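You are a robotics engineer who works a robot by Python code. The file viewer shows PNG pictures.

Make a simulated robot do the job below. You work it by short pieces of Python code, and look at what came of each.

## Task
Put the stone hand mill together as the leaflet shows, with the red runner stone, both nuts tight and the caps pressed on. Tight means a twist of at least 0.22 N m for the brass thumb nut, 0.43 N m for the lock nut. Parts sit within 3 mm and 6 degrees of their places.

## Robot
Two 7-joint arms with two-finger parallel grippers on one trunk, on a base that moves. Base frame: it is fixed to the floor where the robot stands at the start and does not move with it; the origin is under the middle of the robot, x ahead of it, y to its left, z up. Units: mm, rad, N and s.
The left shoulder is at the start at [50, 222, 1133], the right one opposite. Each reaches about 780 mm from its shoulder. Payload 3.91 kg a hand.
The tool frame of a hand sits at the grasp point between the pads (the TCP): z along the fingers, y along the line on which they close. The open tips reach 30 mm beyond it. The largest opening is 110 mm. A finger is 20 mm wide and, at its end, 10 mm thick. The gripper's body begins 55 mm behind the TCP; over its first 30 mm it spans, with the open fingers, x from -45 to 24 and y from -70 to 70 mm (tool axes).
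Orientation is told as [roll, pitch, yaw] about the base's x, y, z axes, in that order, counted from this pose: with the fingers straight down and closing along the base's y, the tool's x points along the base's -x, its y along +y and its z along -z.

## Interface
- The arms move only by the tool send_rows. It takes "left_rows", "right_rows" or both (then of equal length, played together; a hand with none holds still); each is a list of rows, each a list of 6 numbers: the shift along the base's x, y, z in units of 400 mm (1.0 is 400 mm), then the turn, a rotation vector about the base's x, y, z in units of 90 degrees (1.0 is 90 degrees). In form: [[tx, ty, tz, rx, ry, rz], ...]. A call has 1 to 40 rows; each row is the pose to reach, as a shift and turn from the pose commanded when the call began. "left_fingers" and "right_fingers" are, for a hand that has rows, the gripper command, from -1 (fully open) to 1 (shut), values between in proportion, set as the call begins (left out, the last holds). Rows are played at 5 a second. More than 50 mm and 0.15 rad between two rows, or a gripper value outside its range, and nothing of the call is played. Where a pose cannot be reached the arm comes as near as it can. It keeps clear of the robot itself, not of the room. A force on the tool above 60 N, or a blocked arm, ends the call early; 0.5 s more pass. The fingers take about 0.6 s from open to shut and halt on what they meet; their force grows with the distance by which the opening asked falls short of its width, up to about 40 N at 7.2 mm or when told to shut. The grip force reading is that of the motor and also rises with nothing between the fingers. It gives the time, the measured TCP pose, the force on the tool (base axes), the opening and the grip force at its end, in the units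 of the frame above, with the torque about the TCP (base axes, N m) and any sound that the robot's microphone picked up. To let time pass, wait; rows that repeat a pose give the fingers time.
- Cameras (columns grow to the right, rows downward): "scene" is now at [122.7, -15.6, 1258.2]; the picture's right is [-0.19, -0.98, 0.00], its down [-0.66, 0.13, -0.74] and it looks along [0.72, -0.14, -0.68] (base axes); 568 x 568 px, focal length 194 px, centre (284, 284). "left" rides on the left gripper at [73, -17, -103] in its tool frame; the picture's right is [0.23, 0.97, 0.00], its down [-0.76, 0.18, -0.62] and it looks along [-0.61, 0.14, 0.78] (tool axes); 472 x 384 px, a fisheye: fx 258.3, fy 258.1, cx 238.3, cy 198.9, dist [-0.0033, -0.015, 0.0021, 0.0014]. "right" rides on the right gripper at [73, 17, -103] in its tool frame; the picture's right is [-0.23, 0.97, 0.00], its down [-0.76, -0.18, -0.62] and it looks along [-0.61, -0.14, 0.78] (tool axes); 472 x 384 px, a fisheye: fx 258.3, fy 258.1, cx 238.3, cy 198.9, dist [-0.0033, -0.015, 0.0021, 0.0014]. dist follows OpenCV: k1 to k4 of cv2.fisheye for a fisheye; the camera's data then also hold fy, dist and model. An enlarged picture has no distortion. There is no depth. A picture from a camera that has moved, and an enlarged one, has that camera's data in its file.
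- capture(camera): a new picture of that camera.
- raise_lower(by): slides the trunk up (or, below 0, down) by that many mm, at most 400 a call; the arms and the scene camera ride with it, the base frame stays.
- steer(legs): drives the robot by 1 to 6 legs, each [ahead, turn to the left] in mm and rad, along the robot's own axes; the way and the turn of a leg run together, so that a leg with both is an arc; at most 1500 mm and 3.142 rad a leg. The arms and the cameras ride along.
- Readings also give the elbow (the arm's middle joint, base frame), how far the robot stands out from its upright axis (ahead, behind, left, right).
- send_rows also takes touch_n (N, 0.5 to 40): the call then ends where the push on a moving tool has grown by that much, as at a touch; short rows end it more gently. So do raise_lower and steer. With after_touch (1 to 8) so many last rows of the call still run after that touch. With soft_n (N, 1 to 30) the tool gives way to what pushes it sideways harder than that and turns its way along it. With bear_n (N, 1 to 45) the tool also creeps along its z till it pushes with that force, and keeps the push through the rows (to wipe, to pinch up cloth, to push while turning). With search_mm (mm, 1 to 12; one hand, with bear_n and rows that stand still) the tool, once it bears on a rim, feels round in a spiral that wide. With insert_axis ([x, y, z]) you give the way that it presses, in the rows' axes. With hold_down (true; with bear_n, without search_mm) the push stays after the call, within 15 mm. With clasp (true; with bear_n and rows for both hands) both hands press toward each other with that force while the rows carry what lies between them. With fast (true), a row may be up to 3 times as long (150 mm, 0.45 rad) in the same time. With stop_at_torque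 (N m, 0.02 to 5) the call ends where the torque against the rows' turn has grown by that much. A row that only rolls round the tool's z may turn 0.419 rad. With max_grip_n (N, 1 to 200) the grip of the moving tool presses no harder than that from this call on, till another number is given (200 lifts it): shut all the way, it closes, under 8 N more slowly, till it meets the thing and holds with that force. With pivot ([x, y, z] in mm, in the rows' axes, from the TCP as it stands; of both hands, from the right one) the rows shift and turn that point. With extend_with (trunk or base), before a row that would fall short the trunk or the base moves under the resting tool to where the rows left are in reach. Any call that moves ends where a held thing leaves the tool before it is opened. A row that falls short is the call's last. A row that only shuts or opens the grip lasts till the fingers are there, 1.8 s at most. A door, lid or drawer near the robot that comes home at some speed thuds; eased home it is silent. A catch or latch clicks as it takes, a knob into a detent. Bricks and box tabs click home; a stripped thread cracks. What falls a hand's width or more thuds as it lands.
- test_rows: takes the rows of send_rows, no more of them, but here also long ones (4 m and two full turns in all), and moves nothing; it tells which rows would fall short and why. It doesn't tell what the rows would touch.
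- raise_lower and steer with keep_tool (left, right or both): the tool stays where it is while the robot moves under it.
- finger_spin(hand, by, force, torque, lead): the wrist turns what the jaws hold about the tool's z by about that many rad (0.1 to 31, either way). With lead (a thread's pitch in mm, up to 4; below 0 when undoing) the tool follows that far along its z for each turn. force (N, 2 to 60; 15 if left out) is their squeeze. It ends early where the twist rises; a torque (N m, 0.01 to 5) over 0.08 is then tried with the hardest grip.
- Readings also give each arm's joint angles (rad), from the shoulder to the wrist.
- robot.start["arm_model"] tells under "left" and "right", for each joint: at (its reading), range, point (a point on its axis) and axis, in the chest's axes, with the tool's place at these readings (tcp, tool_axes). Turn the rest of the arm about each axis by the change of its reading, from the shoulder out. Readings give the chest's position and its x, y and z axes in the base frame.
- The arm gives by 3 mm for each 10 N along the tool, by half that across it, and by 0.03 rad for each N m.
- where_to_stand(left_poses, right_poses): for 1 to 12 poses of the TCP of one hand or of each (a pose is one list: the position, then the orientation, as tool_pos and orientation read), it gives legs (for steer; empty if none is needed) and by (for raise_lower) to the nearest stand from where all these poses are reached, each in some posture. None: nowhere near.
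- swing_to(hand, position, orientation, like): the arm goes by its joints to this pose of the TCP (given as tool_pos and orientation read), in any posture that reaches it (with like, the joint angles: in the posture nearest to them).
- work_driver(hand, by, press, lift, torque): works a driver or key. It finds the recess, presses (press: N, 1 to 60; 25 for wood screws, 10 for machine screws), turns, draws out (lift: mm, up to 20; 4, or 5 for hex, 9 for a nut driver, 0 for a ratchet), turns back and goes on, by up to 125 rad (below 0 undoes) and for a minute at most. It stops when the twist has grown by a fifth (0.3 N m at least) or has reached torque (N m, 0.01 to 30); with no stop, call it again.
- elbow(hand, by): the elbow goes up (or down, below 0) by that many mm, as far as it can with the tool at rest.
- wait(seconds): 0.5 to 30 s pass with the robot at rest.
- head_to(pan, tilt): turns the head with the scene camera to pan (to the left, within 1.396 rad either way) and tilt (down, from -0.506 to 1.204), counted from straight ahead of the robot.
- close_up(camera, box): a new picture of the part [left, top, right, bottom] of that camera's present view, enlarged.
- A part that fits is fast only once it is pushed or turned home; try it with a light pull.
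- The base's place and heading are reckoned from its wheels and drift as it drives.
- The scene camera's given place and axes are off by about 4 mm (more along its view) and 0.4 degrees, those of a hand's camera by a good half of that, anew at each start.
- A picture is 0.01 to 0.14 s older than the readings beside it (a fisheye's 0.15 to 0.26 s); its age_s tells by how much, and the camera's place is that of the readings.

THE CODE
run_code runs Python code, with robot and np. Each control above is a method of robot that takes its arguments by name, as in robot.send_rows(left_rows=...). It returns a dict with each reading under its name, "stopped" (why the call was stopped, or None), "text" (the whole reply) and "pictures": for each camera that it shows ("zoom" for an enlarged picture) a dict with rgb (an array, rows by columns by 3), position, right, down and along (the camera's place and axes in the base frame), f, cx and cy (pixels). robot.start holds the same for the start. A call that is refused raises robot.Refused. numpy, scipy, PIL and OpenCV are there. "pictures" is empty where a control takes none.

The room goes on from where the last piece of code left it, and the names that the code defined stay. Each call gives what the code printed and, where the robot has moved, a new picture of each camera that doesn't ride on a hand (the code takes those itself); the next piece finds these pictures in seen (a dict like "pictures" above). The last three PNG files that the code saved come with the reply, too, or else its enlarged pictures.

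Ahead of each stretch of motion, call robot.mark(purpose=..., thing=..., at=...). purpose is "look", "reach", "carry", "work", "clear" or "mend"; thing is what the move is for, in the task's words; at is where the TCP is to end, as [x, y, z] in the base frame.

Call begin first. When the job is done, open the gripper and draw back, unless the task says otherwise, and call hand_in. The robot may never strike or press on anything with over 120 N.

Request:
begin()

```text
The code runs in /workdir/runs/start0.
t: 0.0
left_tool_pos: [459.7, 140.9, 1154.8]
left_orientation: [0.0, 0.001, 0.003]
left_ft_force: [0.6, 0.8, -0.7]
left_ft_torque: [0.02, 0.02, -0.02]
left_opening: 110.0
left_gripper_force: 0.2
left_joint angles: [2.18, 0.517, -1.772, 1.435, -1.065, 1.751, -2.231]
left_elbow: [274.5, 351.6, 1286.4]
right_tool_pos: [297.8, -166.6, 1186.8]
right_orientation: [-0.001, 0.0, 0.0]
right_ft_force: [0.3, -0.5, 0.1]
right_ft_torque: [0.01, -0.02, -0.03]
right_opening: 110.0
right_gripper_force: 0.0
right_joint angles: [2.049, 0.773, -1.211, 1.991, -0.918, 2.011, -1.709]
right_elbow: [248.9, -417.5, 1241.8]
trunk travel left (down, up): [-375.0, 107.0]
robot x, y, heading: [0.4, -0.8, 0.001]
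stands out: [507.0, 293.0, 421.0, 484.0]
chest position: [0.9, -0.9, 1131.6]
chest axes: [[1.0, 0.0, 0.0], [0.0, 1.0, 0.0], [0.0, 0.0, 1.0]]
head pan, tilt: [-0.187, 0.742]
at 0 s; pictures: scene
```

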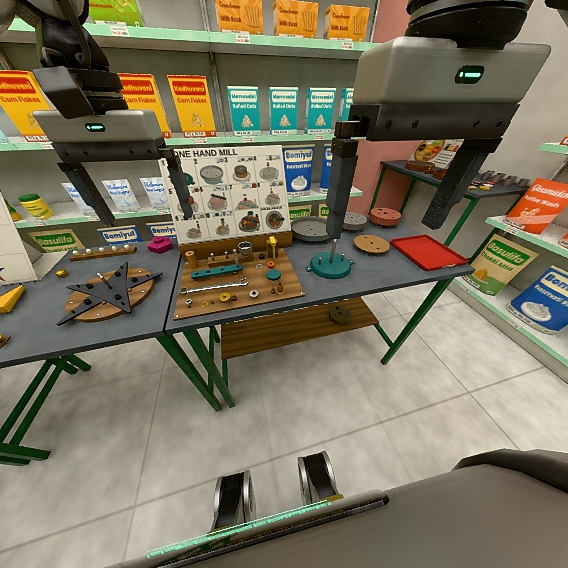

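```python
import json
from PIL import Image
print({k:v for k,v in robot.start.items() if k not in('pictures','text')})
def show(cam,box,name=None):
    r=robot.close_up(camera=cam,box=box)
    p=r['pictures']['zoom']
    if name: Image.fromarray(p['rgb']).save(name)
    return p
z1=show('scene',[155,135,300,255],'a.png')
z2=show('scene',[165,225,315,335],'b.png')
z3=show('scene',[285,185,485,305],'c.png')
print({k:v for k,v in z1.items() if k!='rgb'}, z1['rgb'].shape)
```

```text
{'stopped': None, 't': 0.0, 'left_tool_pos': [459.7, 140.9, 1154.8], 'left_orientation': [0.0, 0.001, 0.003], 'left_ft_force': [0.6, 0.8, -0.7], 'left_ft_torque': [0.02, 0.02, -0.02], 'left_opening': 110.0, 'left_gripper_force': 0.2, 'left_joint angles': [2.18, 0.517, -1.772, 1.435, -1.065, 1.751, -2.231], 'left_elbow': [274.5, 351.6, 1286.4], 'right_tool_pos': [297.8, -166.6, 1186.8], 'right_orientation': [-0.001, 0.0, 0.0], 'right_ft_force': [0.3, -0.5, 0.1], 'right_ft_torque': [0.01, -0.02, -0.03], 'right_opening': 110.0, 'right_gripper_force': 0.0, 'right_joint angles': [2.049, 0.773, -1.211, 1.991, -0.918, 2.011, -1.709], 'right_elbow': [248.9, -417.5, 1241.8], 'trunk travel left (down, up)': [-375.0, 107.0], 'robot x, y, heading': [0.4, -0.8, 0.001], 'stands out': [507.0, 293.0, 421.0, 484.0], 'chest position': [0.9, -0.9, 1131.6], 'chest axes': [[1.0, 0.0, 0.0], [0.0, 1.0, 0.0], [0.0, 0.0, 1.0]], 'head pan, tilt': [-0.187, 0.742], 'arm_model': {'left': {'at': [2.17922, 0.51697, -1.77238, 1.43449, -1.06517, 1.75004, -2.23036], 'range': [[-1.15192, 2.96706], [-0.40143, 2.56563], [-2.56563, 2.56563], [0.03491, 2.51327], [-2.86234, 2.86234], [-2.00713, 2.00713], [-3.00197, 3.00197]], 'point': [[50.0, 157.8, 0.0], [50.0, 222.2, 0.0], [113.7, 266.4, 44.4], [272.5, 352.3, 150.1], [340.9, 292.8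, 176.1], [459.2, 140.7, 211.2], [459.3, 140.7, 156.2]], 'axis': [[0.0, -1.0, 0.0], [-0.5715, 0.0, 0.8206], [-0.7133, -0.4943, -0.4968], [0.4787, 0.174, -0.8605], [-0.604, 0.7767, -0.179], [0.7893, 0.614, 0.0005], [-0.0009, 0.0002, 1.0]], 'slides': [False, False, False, False, False, False, False], 'tcp': [459.4, 140.7, 21.2], 'tool_axes': [[-1.0, -0.0015, -0.0009], [-0.0015, 1.0, -0.0002], [0.0009, -0.0002, -1.0]]}, 'right': {'at': [2.04867, 0.77388, -1.21143, 1.99055, -0.91735, 2.00992, -1.7085], 'range': [[-1.15192, 2.96706], [-0.40143, 2.56563], [-2.56563, 2.56563], [0.03491, 2.51327], [-2.86234, 2.86234], [-2.00713, 2.00713], [-3.00197, 3.00197]], 'point': [[50.0, -157.8, 0.0], [50.0, -222.2, 0.0], [106.7, -284.6, 29.4], [247.4, -416.8, 110.1], [273.8, -341.5, 160.4], [298.1, -166.0, 243.8], [298.1, -166.0, 188.8]], 'axis': [[0.0, -1.0, 0.0], [0.4598, 0.0, -0.888], [0.6351, -0.6989, 0.3289], [-0.6487, -0.2515, 0.7183], [0.124, 0.8963, 0.4258], [-0.9906, 0.1371, -0.0002], [0.0003, 0.0007, -1.0]], 'slides': [False, False, False, False, False, False, False], 'tcp': [298.2, -165.9, 53.8], 'tool_axes': [[-1.0, -0.0001, -0.0003], [-0.0001, 1.0, 0.0007], [0.0003, 0.0007, -1.0]]}}}
{'position': array([ 122.7,  -15.6, 1258.2]), 'right': array([-0.1852, -0.9827,  0.    ]), 'down': array([-0.6644,  0.1252, -0.7368]), 'along': array([ 0.7241, -0.1365, -0.6761]), 'f': 759.1, 'cx': 505.3, 'cy': 632.6, 'age_s': 0.033} (568, 568, 3)
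at 0 s; pictures: a.png, b.png, c.png
```

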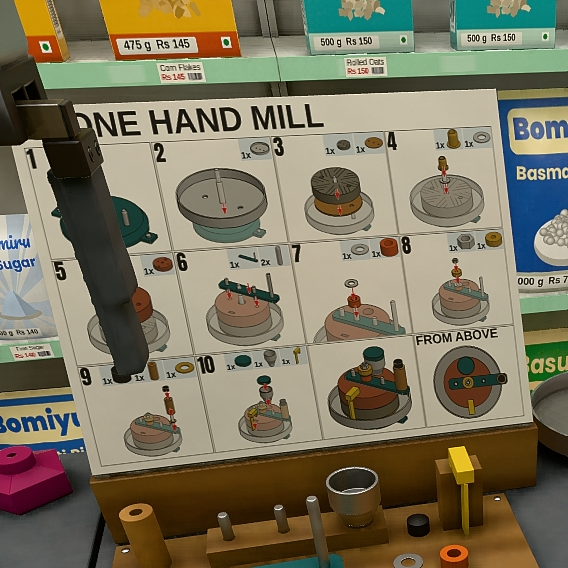

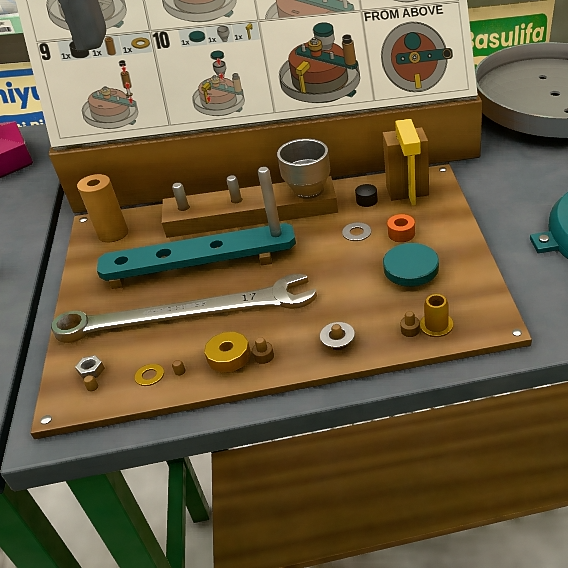

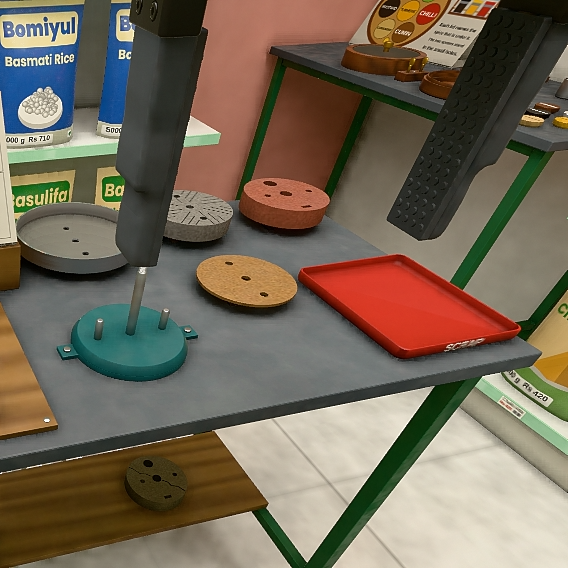

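```python
def big(cam,box,name,scale=2):
    p=robot.close_up(camera=cam,box=box)['pictures']['zoom']
    im=Image.fromarray(p['rgb']); im=im.resize((int(im.width*scale),int(im.height*scale)),Image.LANCZOS); im.save(name); return p
big('scene',[160,160,230,230],'a.png')
big('scene',[220,155,290,225],'b.png')
big('scene',[168,190,238,260],'c.png')
```

```text
at 0 s; pictures: a.png, b.png, c.png
```

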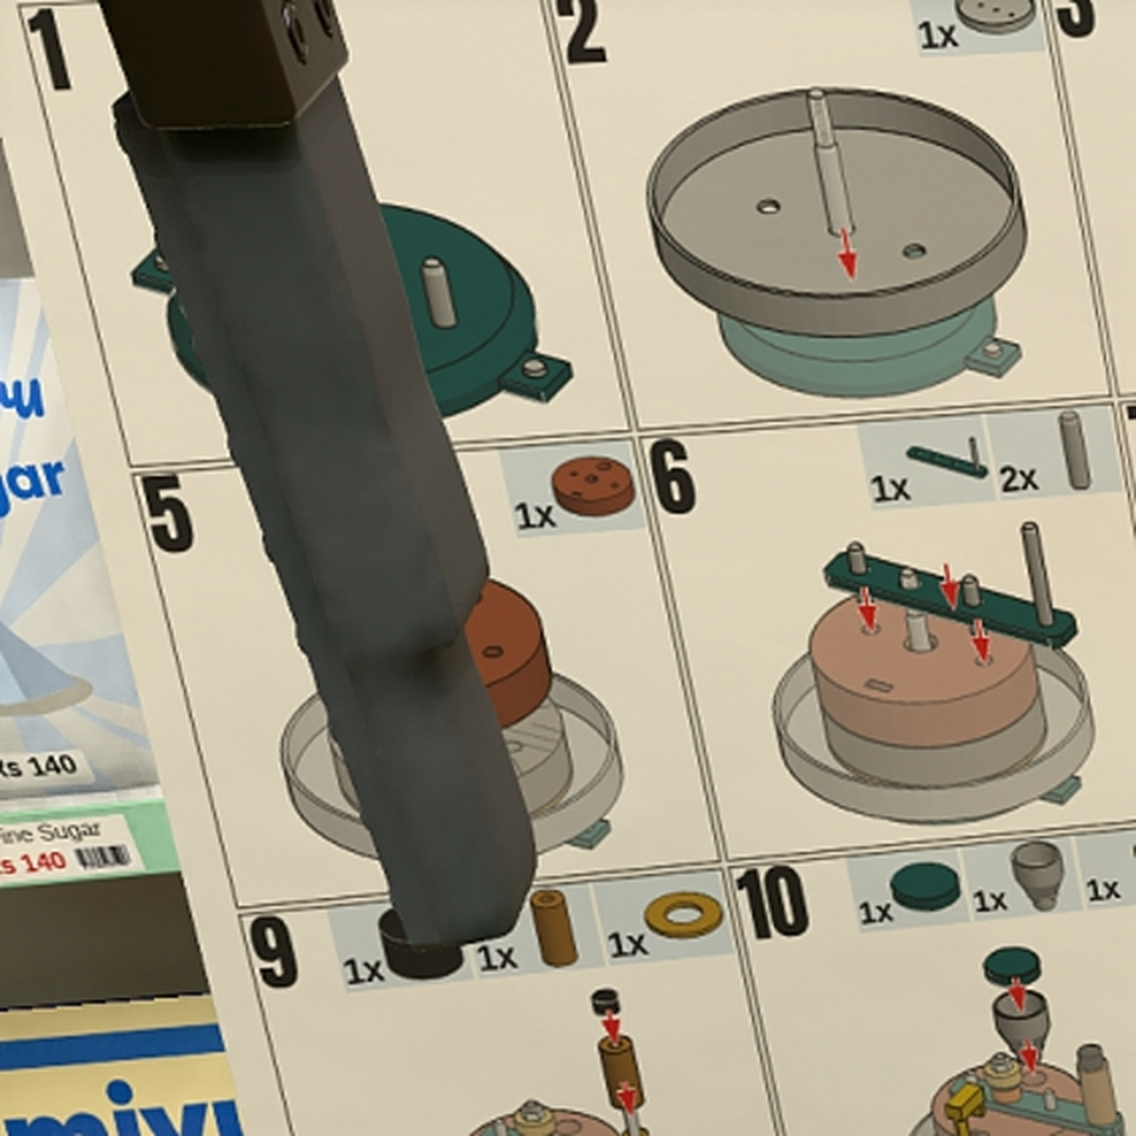

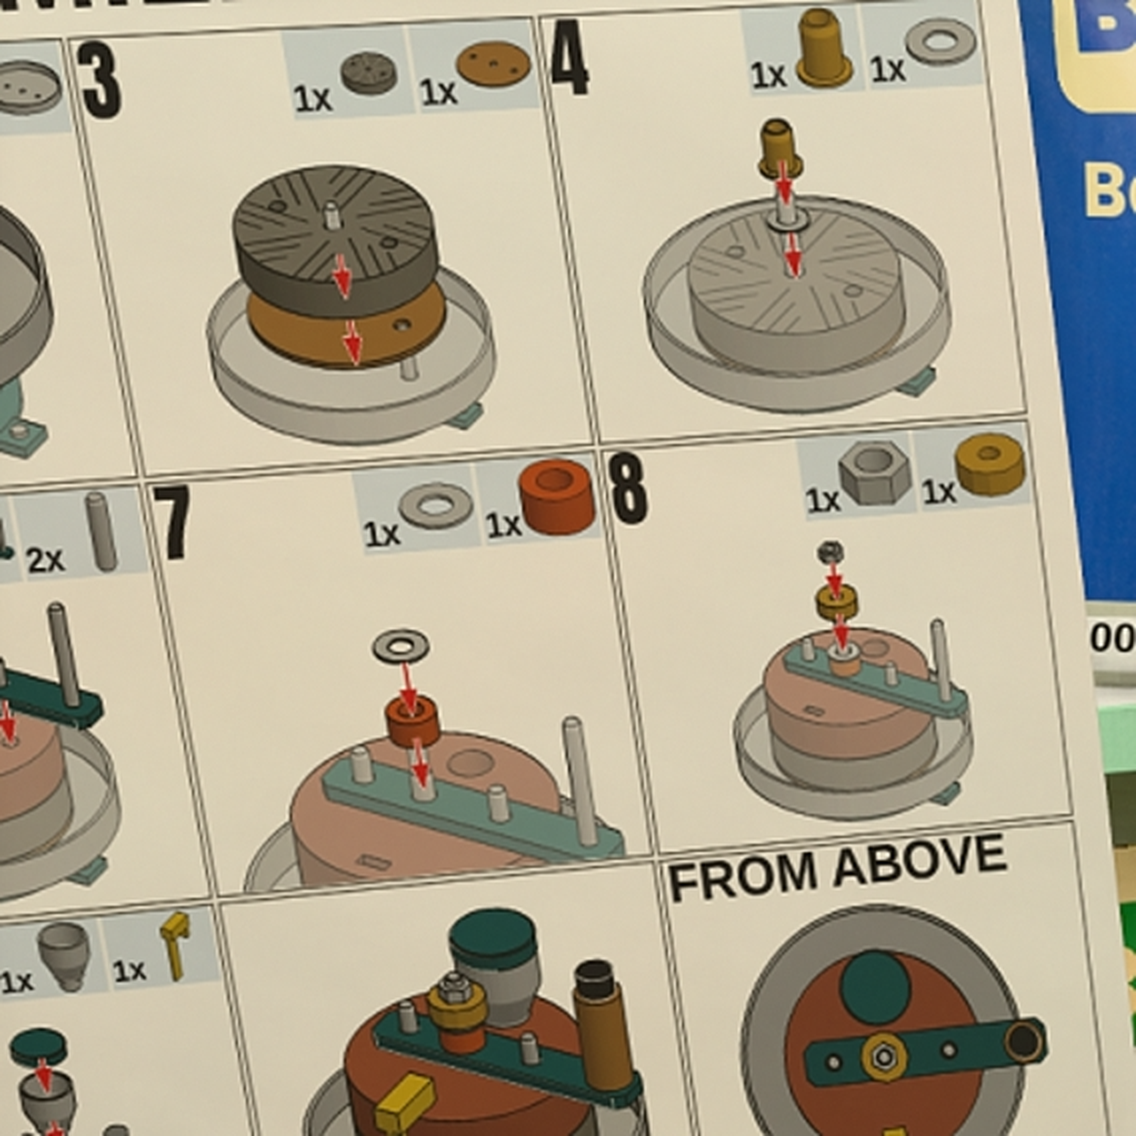

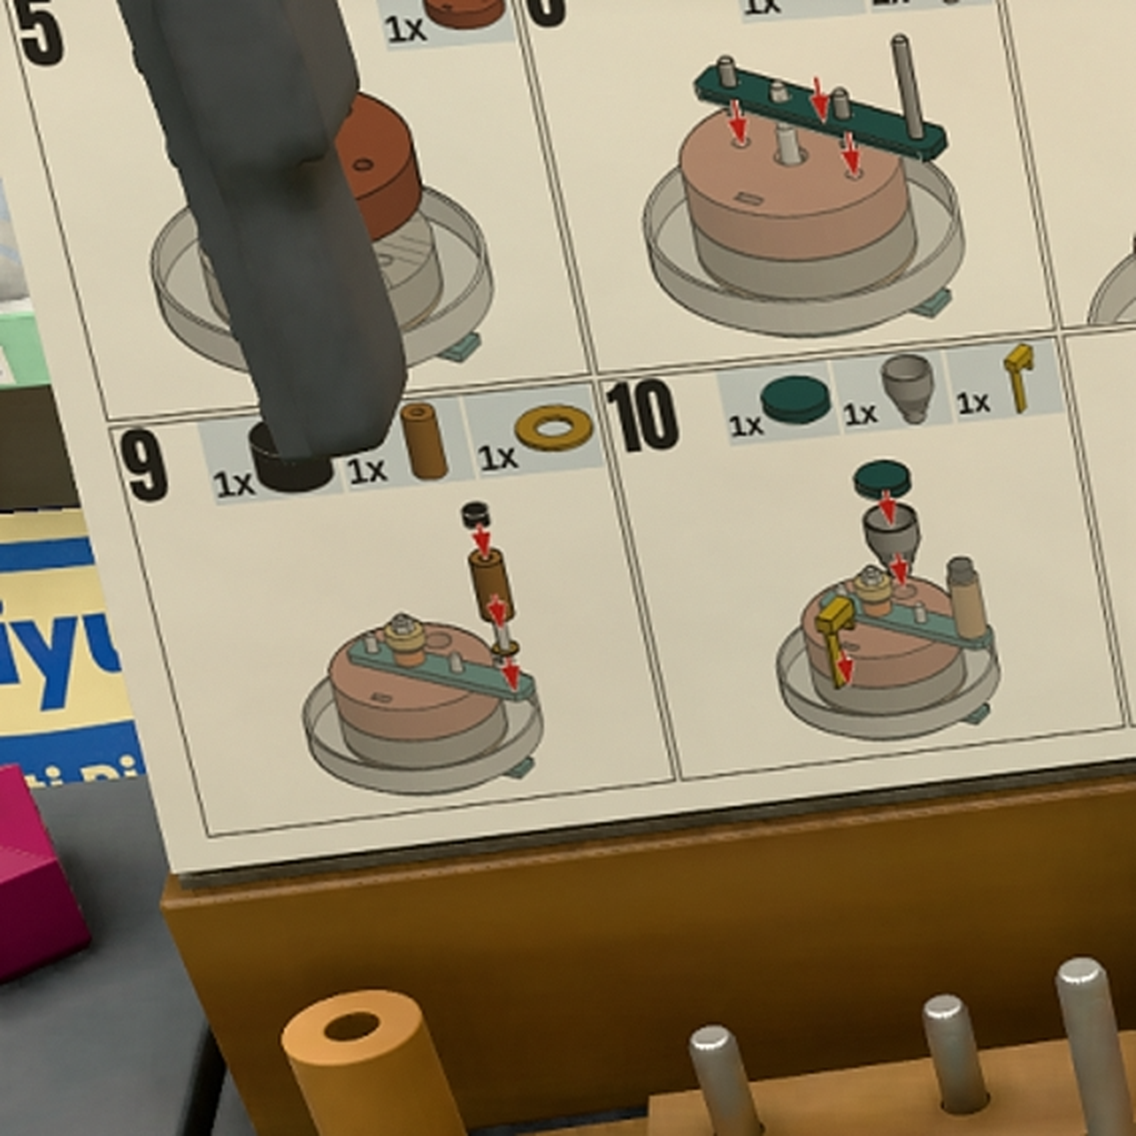

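```python
big('scene',[225,185,295,255],'a.png')
for c in ['left','right']:
    p=robot.capture(camera=c)['pictures'][c]
    print({k:v for k,v in p.items() if k!='rgb'})
    Image.fromarray(p['rgb']).resize((944,768),Image.LANCZOS).save(c+'.png')
```

```text
{'position': array([ 387.3,  121.3, 1256.6]), 'right': array([-2.295e-01,  9.733e-01, -9.000e-04]), 'down': array([0.7615, 0.1801, 0.6227]), 'along': array([ 0.6063,  0.1421, -0.7825]), 'f': 258.3, 'cx': 238.3, 'cy': 198.9, 'fy': 258.1, 'dist': array([-0.0033, -0.015 ,  0.0021,  0.0014]), 'model': 'fisheye', 'age_s': 0.21}
{'position': array([ 224.7, -149.3, 1290.5]), 'right': array([2.268e-01, 9.740e-01, 4.000e-04]), 'down': array([ 0.7609, -0.1774,  0.6241]), 'along': array([ 0.608 , -0.1412, -0.7813]), 'f': 258.3, 'cx': 238.3, 'cy': 198.9, 'fy': 258.1, 'dist': array([-0.0033, -0.015 ,  0.0021,  0.0014]), 'model': 'fisheye', 'age_s': 0.205}
at 0 s; pictures: a.png, left.png, right.png
```

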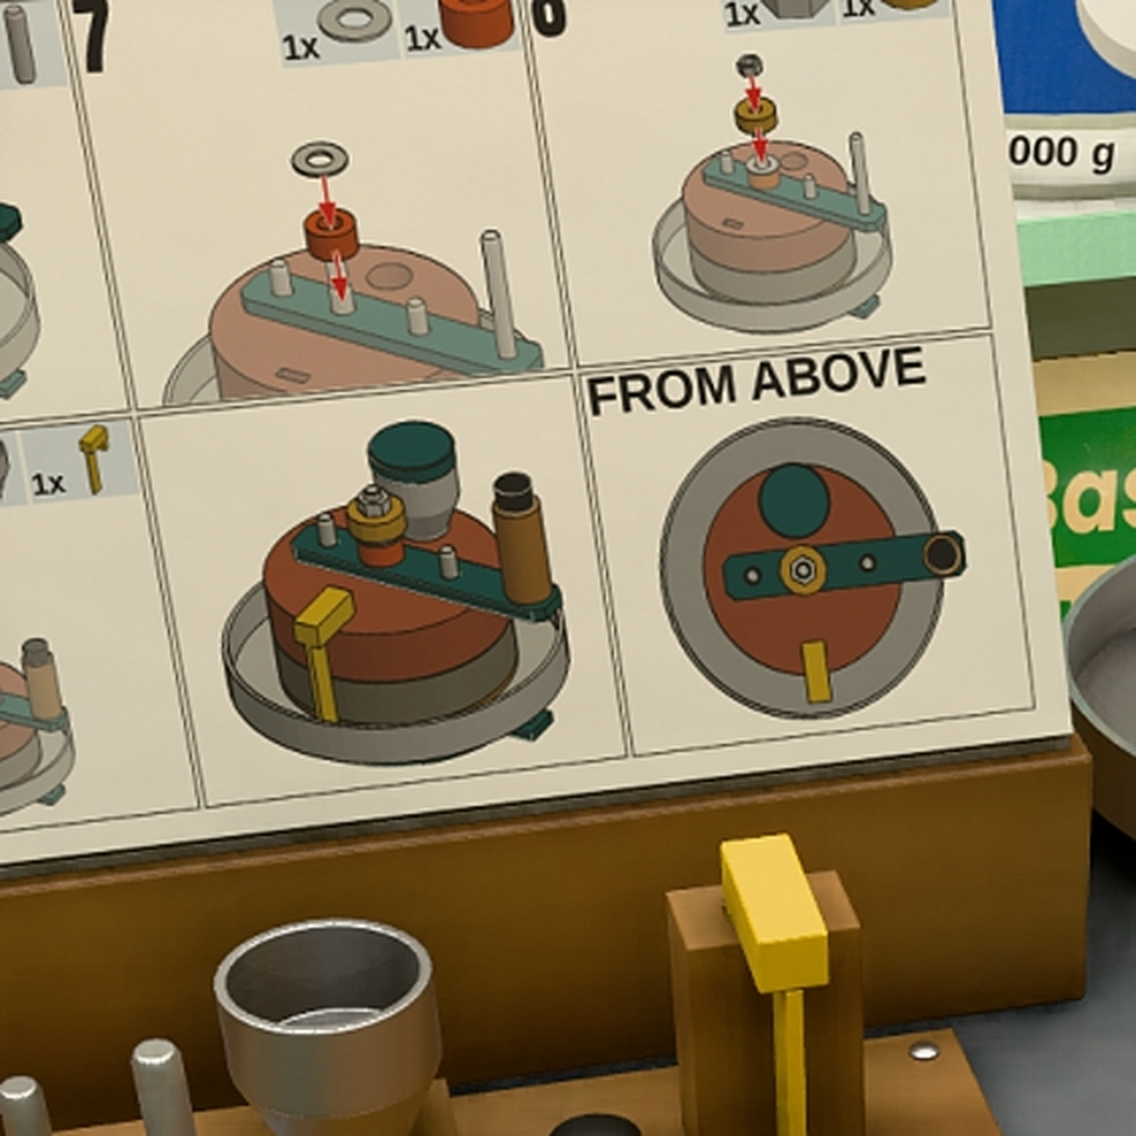

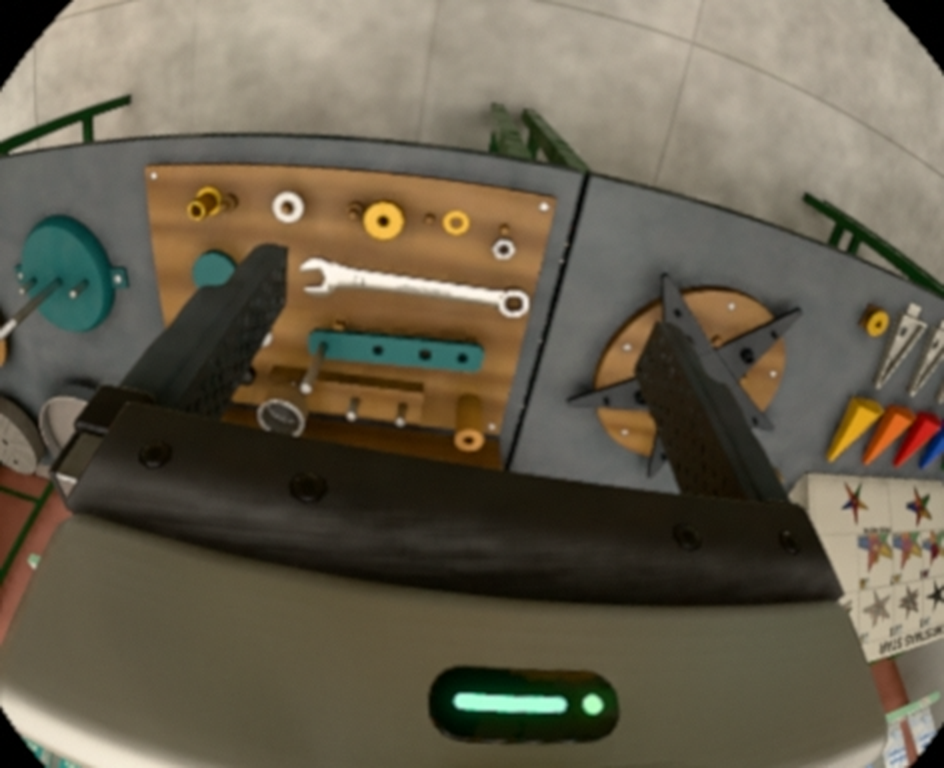

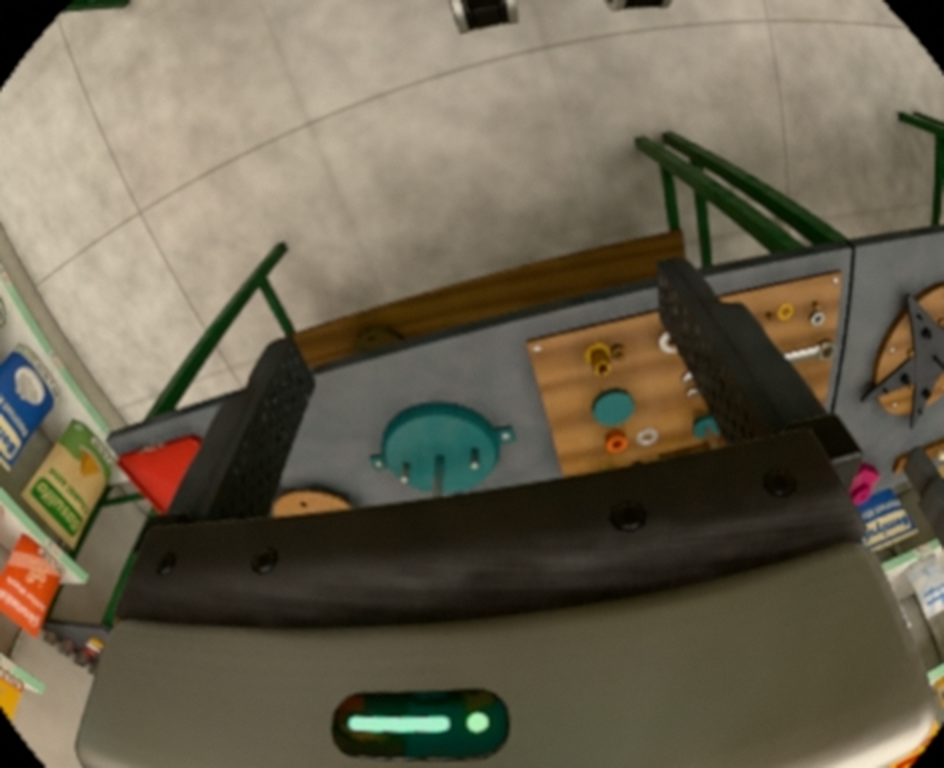

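```python
import cv2, pickle, os
PICS={}
def zoom(cam,box,key,name=None,scale=2):
    p=robot.close_up(camera=cam,box=box)['pictures']['zoom']
    PICS[key]=p
    if name:
        im=Image.fromarray(p['rgb']); im=im.resize((int(im.width*scale),int(im.height*scale)),Image.LANCZOS); im.save(name)
    return p
zoom('scene',[170,240,245,315],'s0_a','a.png')
zoom('scene',[230,230,305,305],'s0_b','b.png')
zoom('scene',[290,210,365,285],'s0_c','c.png')
```

```text
at 0 s; pictures: a.png, b.png, c.png
```

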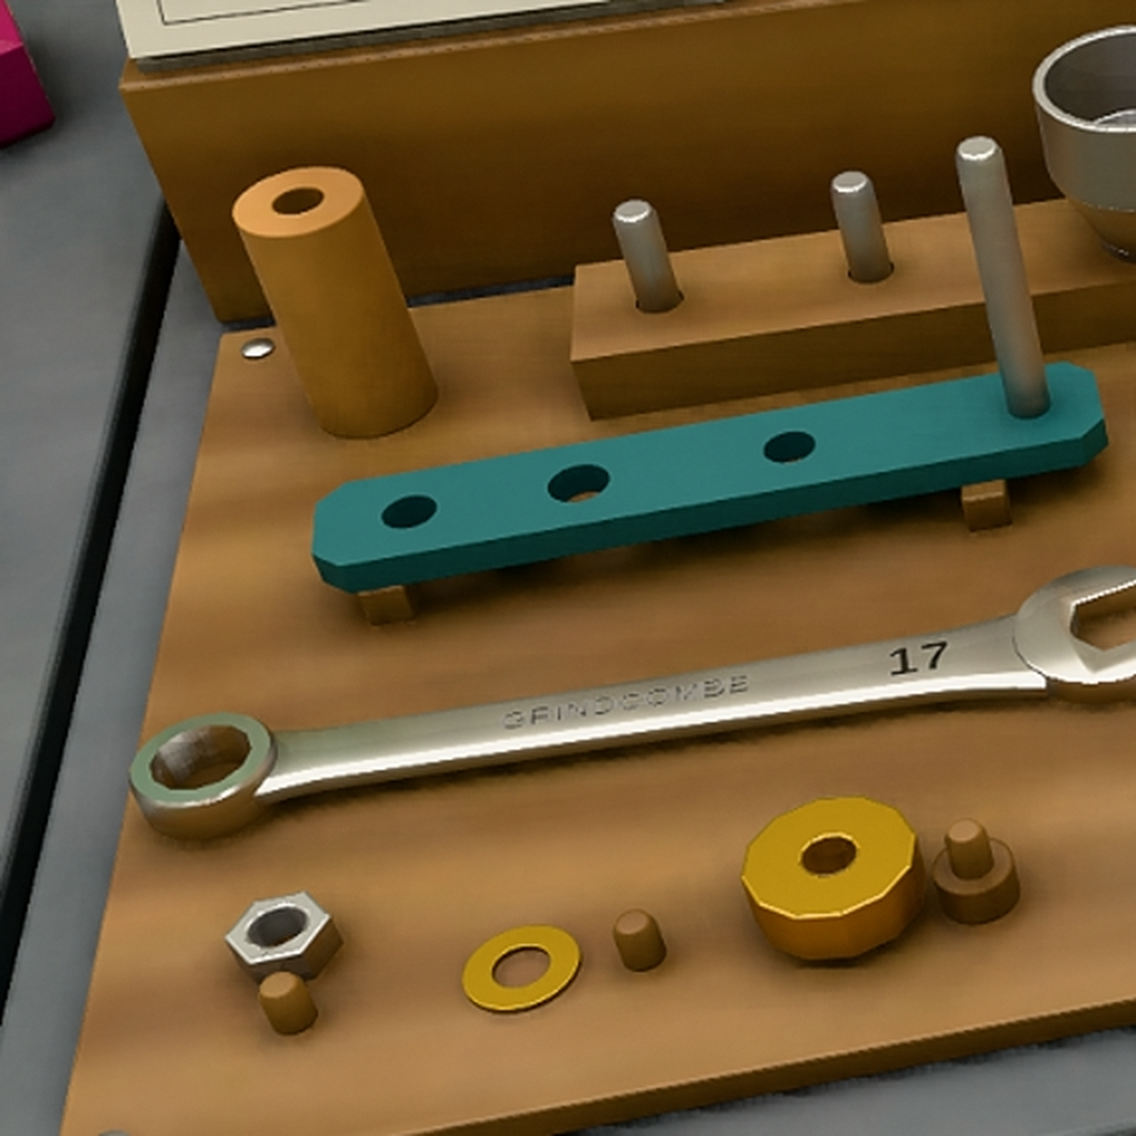

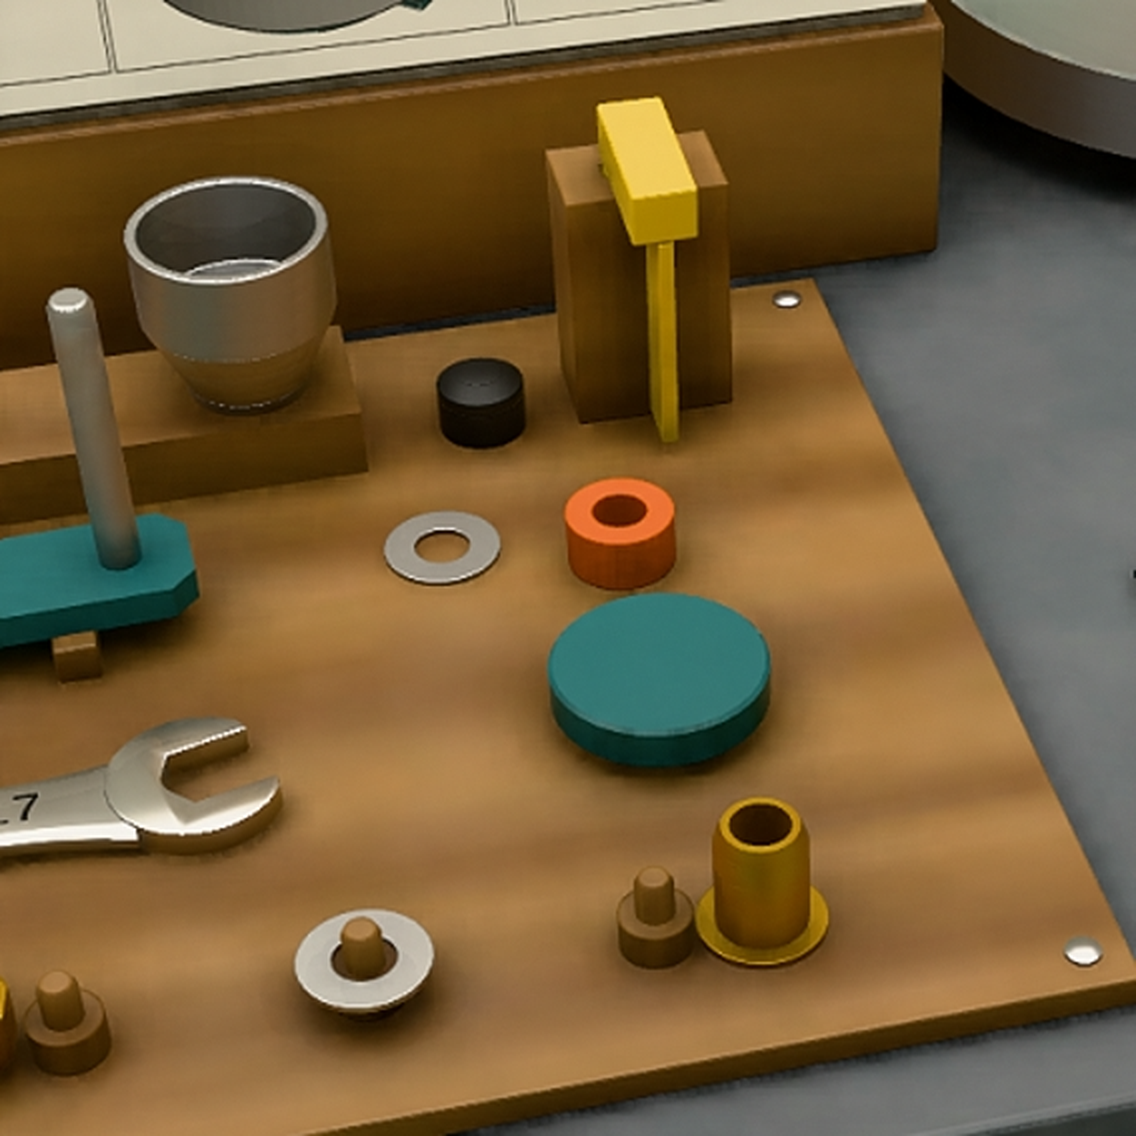

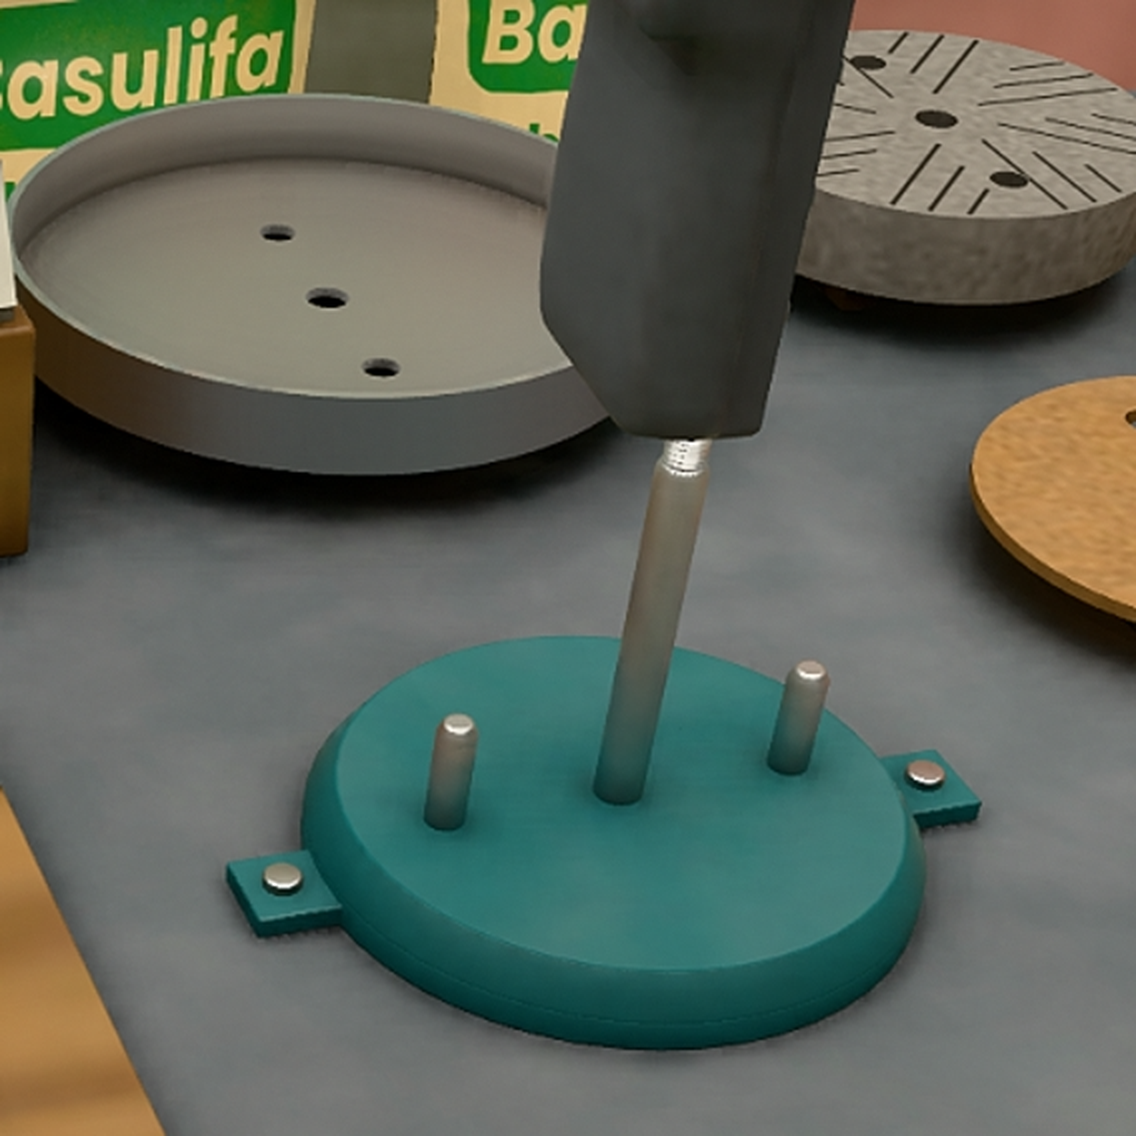

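```python
zoom('scene',[335,190,410,265],'s0_d','a.png')
p=zoom('left',[65,70,185,190],'l0_a','b.png')
print({k:v for k,v in p.items() if k!='rgb'},p['rgb'].shape)
p=zoom('left',[165,80,305,235],'l0_b','c.png')
print({k:v for k,v in p.items() if k!='rgb'},p['rgb'].shape)
```

```text
{'position': array([ 387.3,  121.3, 1256.6]), 'right': array([-2.295e-01,  9.733e-01, -9.000e-04]), 'down': array([0.7615, 0.1801, 0.6227]), 'along': array([ 0.6063,  0.1421, -0.7825]), 'f': 681.7, 'cx': 614.5, 'cy': 476.5, 'age_s': 0.21} (472, 472, 3)
{'position': array([ 387.3,  121.3, 1256.6]), 'right': array([-2.295e-01,  9.733e-01, -9.000e-04]), 'down': array([0.7615, 0.1801, 0.6227]), 'along': array([ 0.6063,  0.1421, -0.7825]), 'f': 717.7, 'cx': 246.6, 'cy': 367.7, 'age_s': 0.21} (472, 472, 3)
at 0 s; pictures: a.png, b.png, c.png
```

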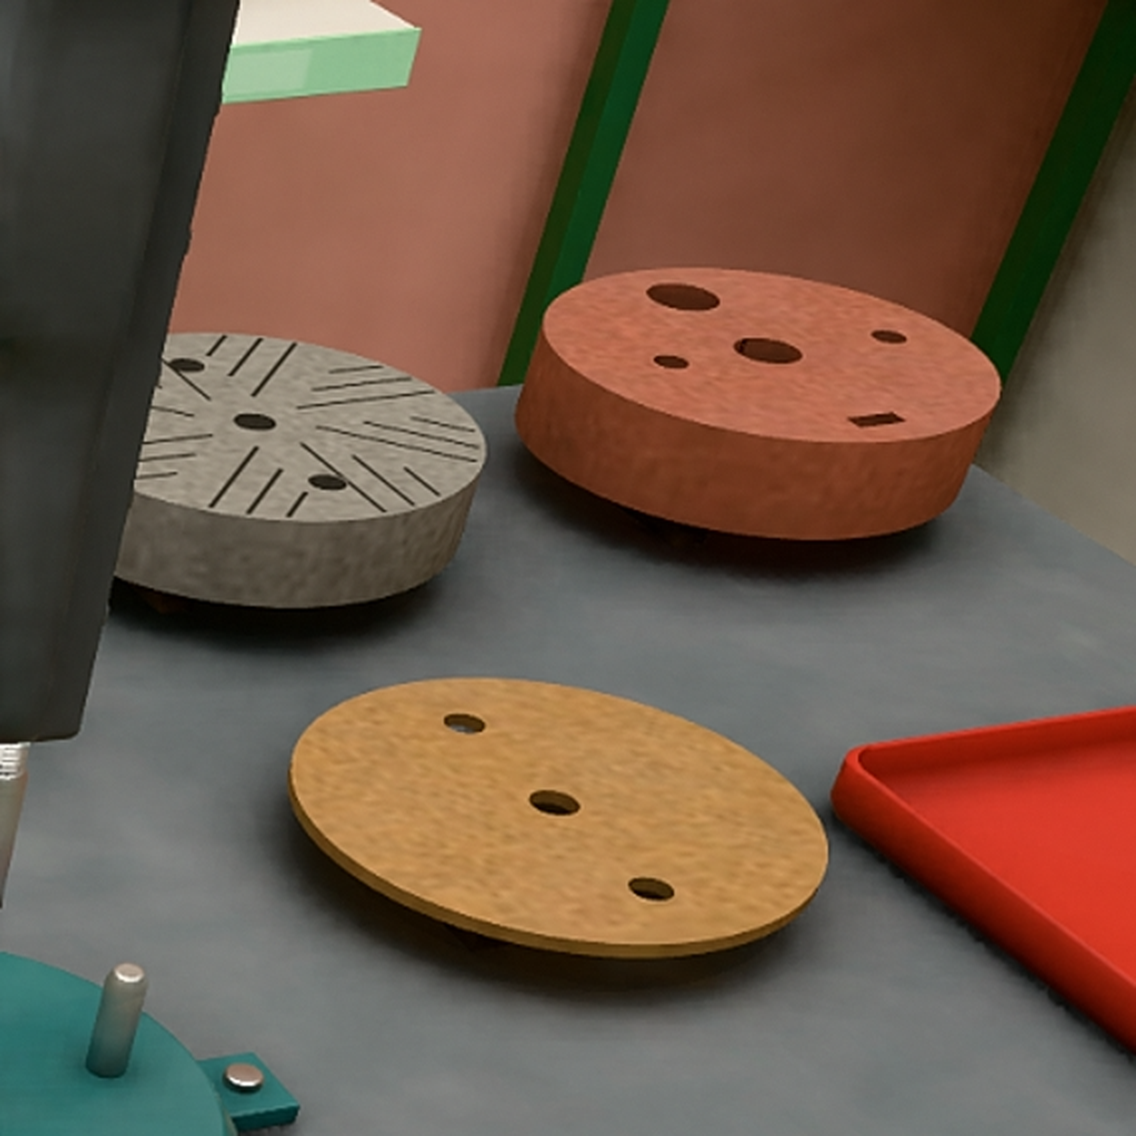

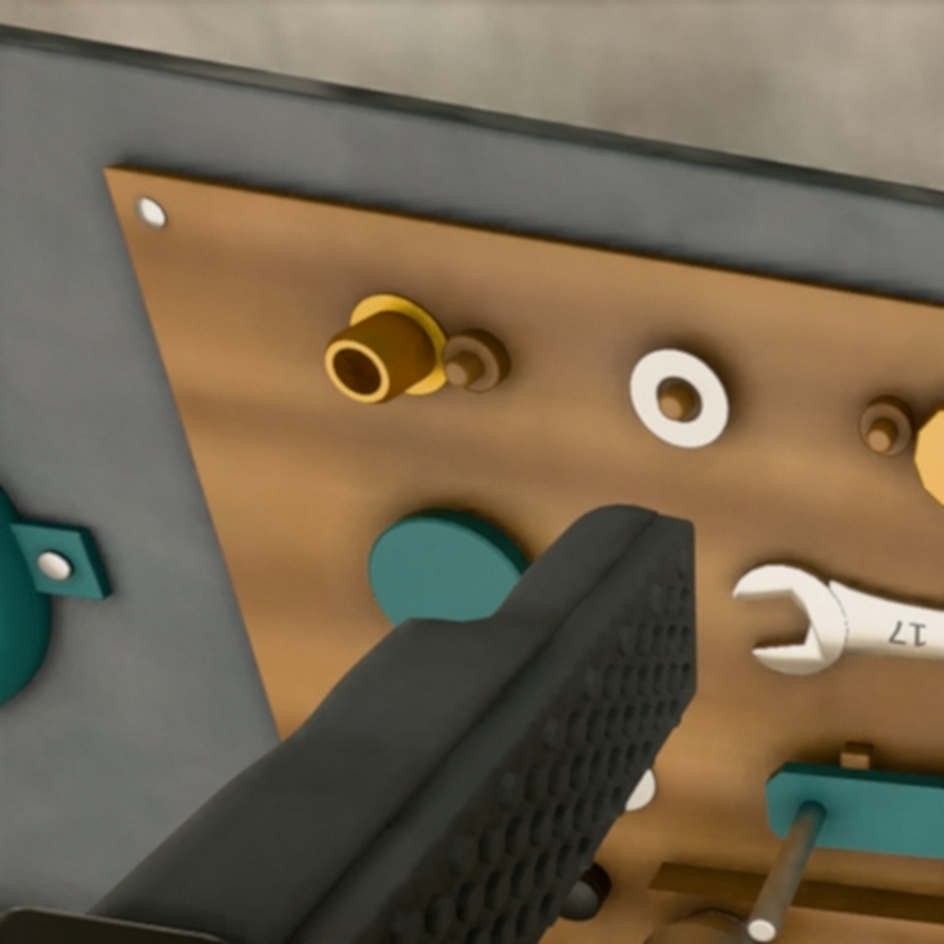

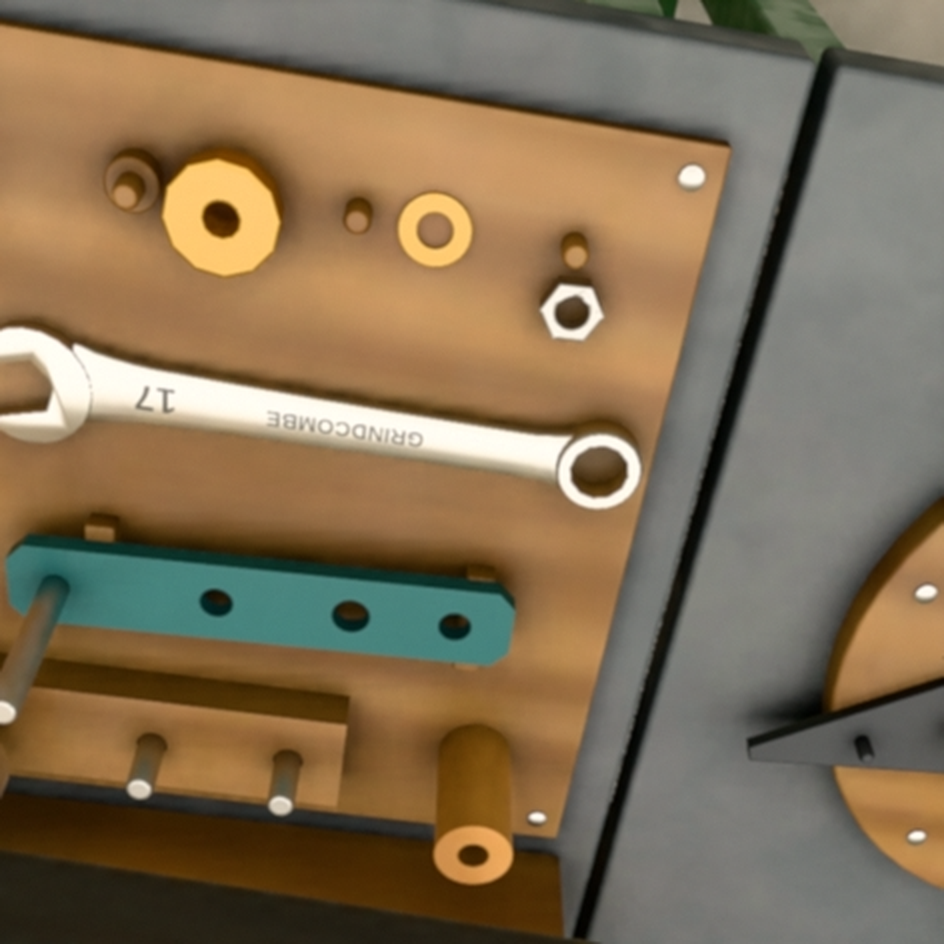

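```python
def ray(p,u,v):
    if p.get('model')=='fisheye':
        K=np.array([[p['f'],0,p['cx']],[0,p['fy'],p['cy']],[0,0,1.]])
        xy=cv2.fisheye.undistortPoints(np.array([[[u,v]]],float),K,np.array(p['dist'],float))[0,0]
    else: xy=[(u-p['cx'])/p['f'],(v-p['cy'])/p['f']]
    d=p['right']*xy[0]+p['down']*xy[1]+p['along']
    return np.array(p['position'],float),d/np.linalg.norm(d)
def onz(p,u,v,z):
    o,d=ray(p,u,v); return o+d*(z-o[2])/d[2]
def tri(obs):
    A=np.zeros((3,3));b=np.zeros(3);rs=[ray(*o) for o in obs]
    for o,d in rs:
        M=np.eye(3)-np.outer(d,d);A+=M;b+=M@o
    X=np.linalg.solve(A,b)
    return X.round(1),[round(float(np.linalg.norm(np.cross(X-o,d))),2) for o,d in rs]
def proj(p,X):
    d=np.array(X,float)-p['position']; c=np.array([d@p['right'],d@p['down'],d@p['along']])
    if p.get('model')=='fisheye':
        r=np.hypot(c[0],c[1]); th=np.arctan2(r,c[2]); k=p['dist']
        td=th*(1+k[0]*th**2+k[1]*th**4+k[2]*th**6+k[3]*th**8)
        return np.array([p['cx']+p['f']*td*c[0]/r,p['cy']+p['fy']*td*c[1]/r])
    return np.array([p['cx']+p['f']*c[0]/c[2],p['cy']+p['f']*c[1]/c[2]])
def O(key,u,v,s=2): return (PICS[key],u/s,v/s)
pairs={'rivetBR':[O('s0_b',1082,950),O('l0_a',151,212)],
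'bushtop':[O('s0_b',761,823),O('l0_a',357,372)],
'pegwasher':[O('s0_b',364,960),O('l0_a',679,398)],
'thumb':[O('s0_a',829,855),O('l0_b',221,219)],
'brasswasher':[O('s0_a',521,966),O('l0_b',435,229)],
'nut':[O('s0_a',279,926),O('l0_b',572,312)],
'ring':[O('s0_a',202,760),O('l0_b',598,470)],
'hole1':[O('s0_a',410,511),O('l0_b',454,626)],
'hole2':[O('s0_a',578,483),O('l0_b',350,615)],
'hole3':[O('s0_a',789,447),O('l0_b',216,602)],
'handle':[O('s0_a',297,201),O('l0_b',473,855)],
'pin1':[O('s0_a',632,211),O('l0_b',281,804)],
'pin2':[O('s0_a',849,182),O('l0_b',139,789)],
'post':[O('s0_a',977,148),O('l0_b',5,712)],
'rivetTL':[O('s0_a',257,348),O('l0_b',537,818)],
'lug':[O('s0_c',282,875),O('l0_a',54,565)]}
for k,v in pairs.items(): print(k,*tri(v))
```

```text
rivetBR [ 525.7 -147.2  838.5] [2.06, 2.06]
bushtop [546.5 -85.2 864.9] [1.86, 1.86]
pegwasher [539.6  -4.7 848. ] [1.91, 1.91]
thumb [537.2  79.6 853. ] [1.52, 1.52]
brasswasher [530.6 138.8 840.7] [1.45, 1.45]
nut [543.2 182.7 846.8] [1.2, 1.2]
ring [590.1 204.  849.7] [1.33, 1.33]
hole1 [653.7 171.1 857.1] [0.94, 0.94]
hole2 [657.2 136.5 857. ] [1.12, 1.12]
hole3 [662.9  92.4 856.2] [1.1, 1.1]
handle [719.1 192.7 895.9] [0.72, 0.72]
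pin1 [723.9 125.2 881.7] [0.56, 0.56]
pin2 [728.8  76.8 880.9] [0.9, 0.9]
post [670.4  40.9 922.2] [0.6, 0.6]
rivetTL [744.6 223.1 841.4] [0.56, 0.56]
lug [ 642.5 -203.3  837.6] [1.82, 1.82]
at 0 s; pictures: none, as the robot has not moved
```

```python
p=zoom('left',[0,95,85,245],'l0_c','a.png')
p=zoom('right',[130,170,270,270],'r0_a','b.png')
p=zoom('right',[255,140,375,245],'r0_b','c.png')
```

```text
at 0 s; pictures: a.png, b.png, c.png
```

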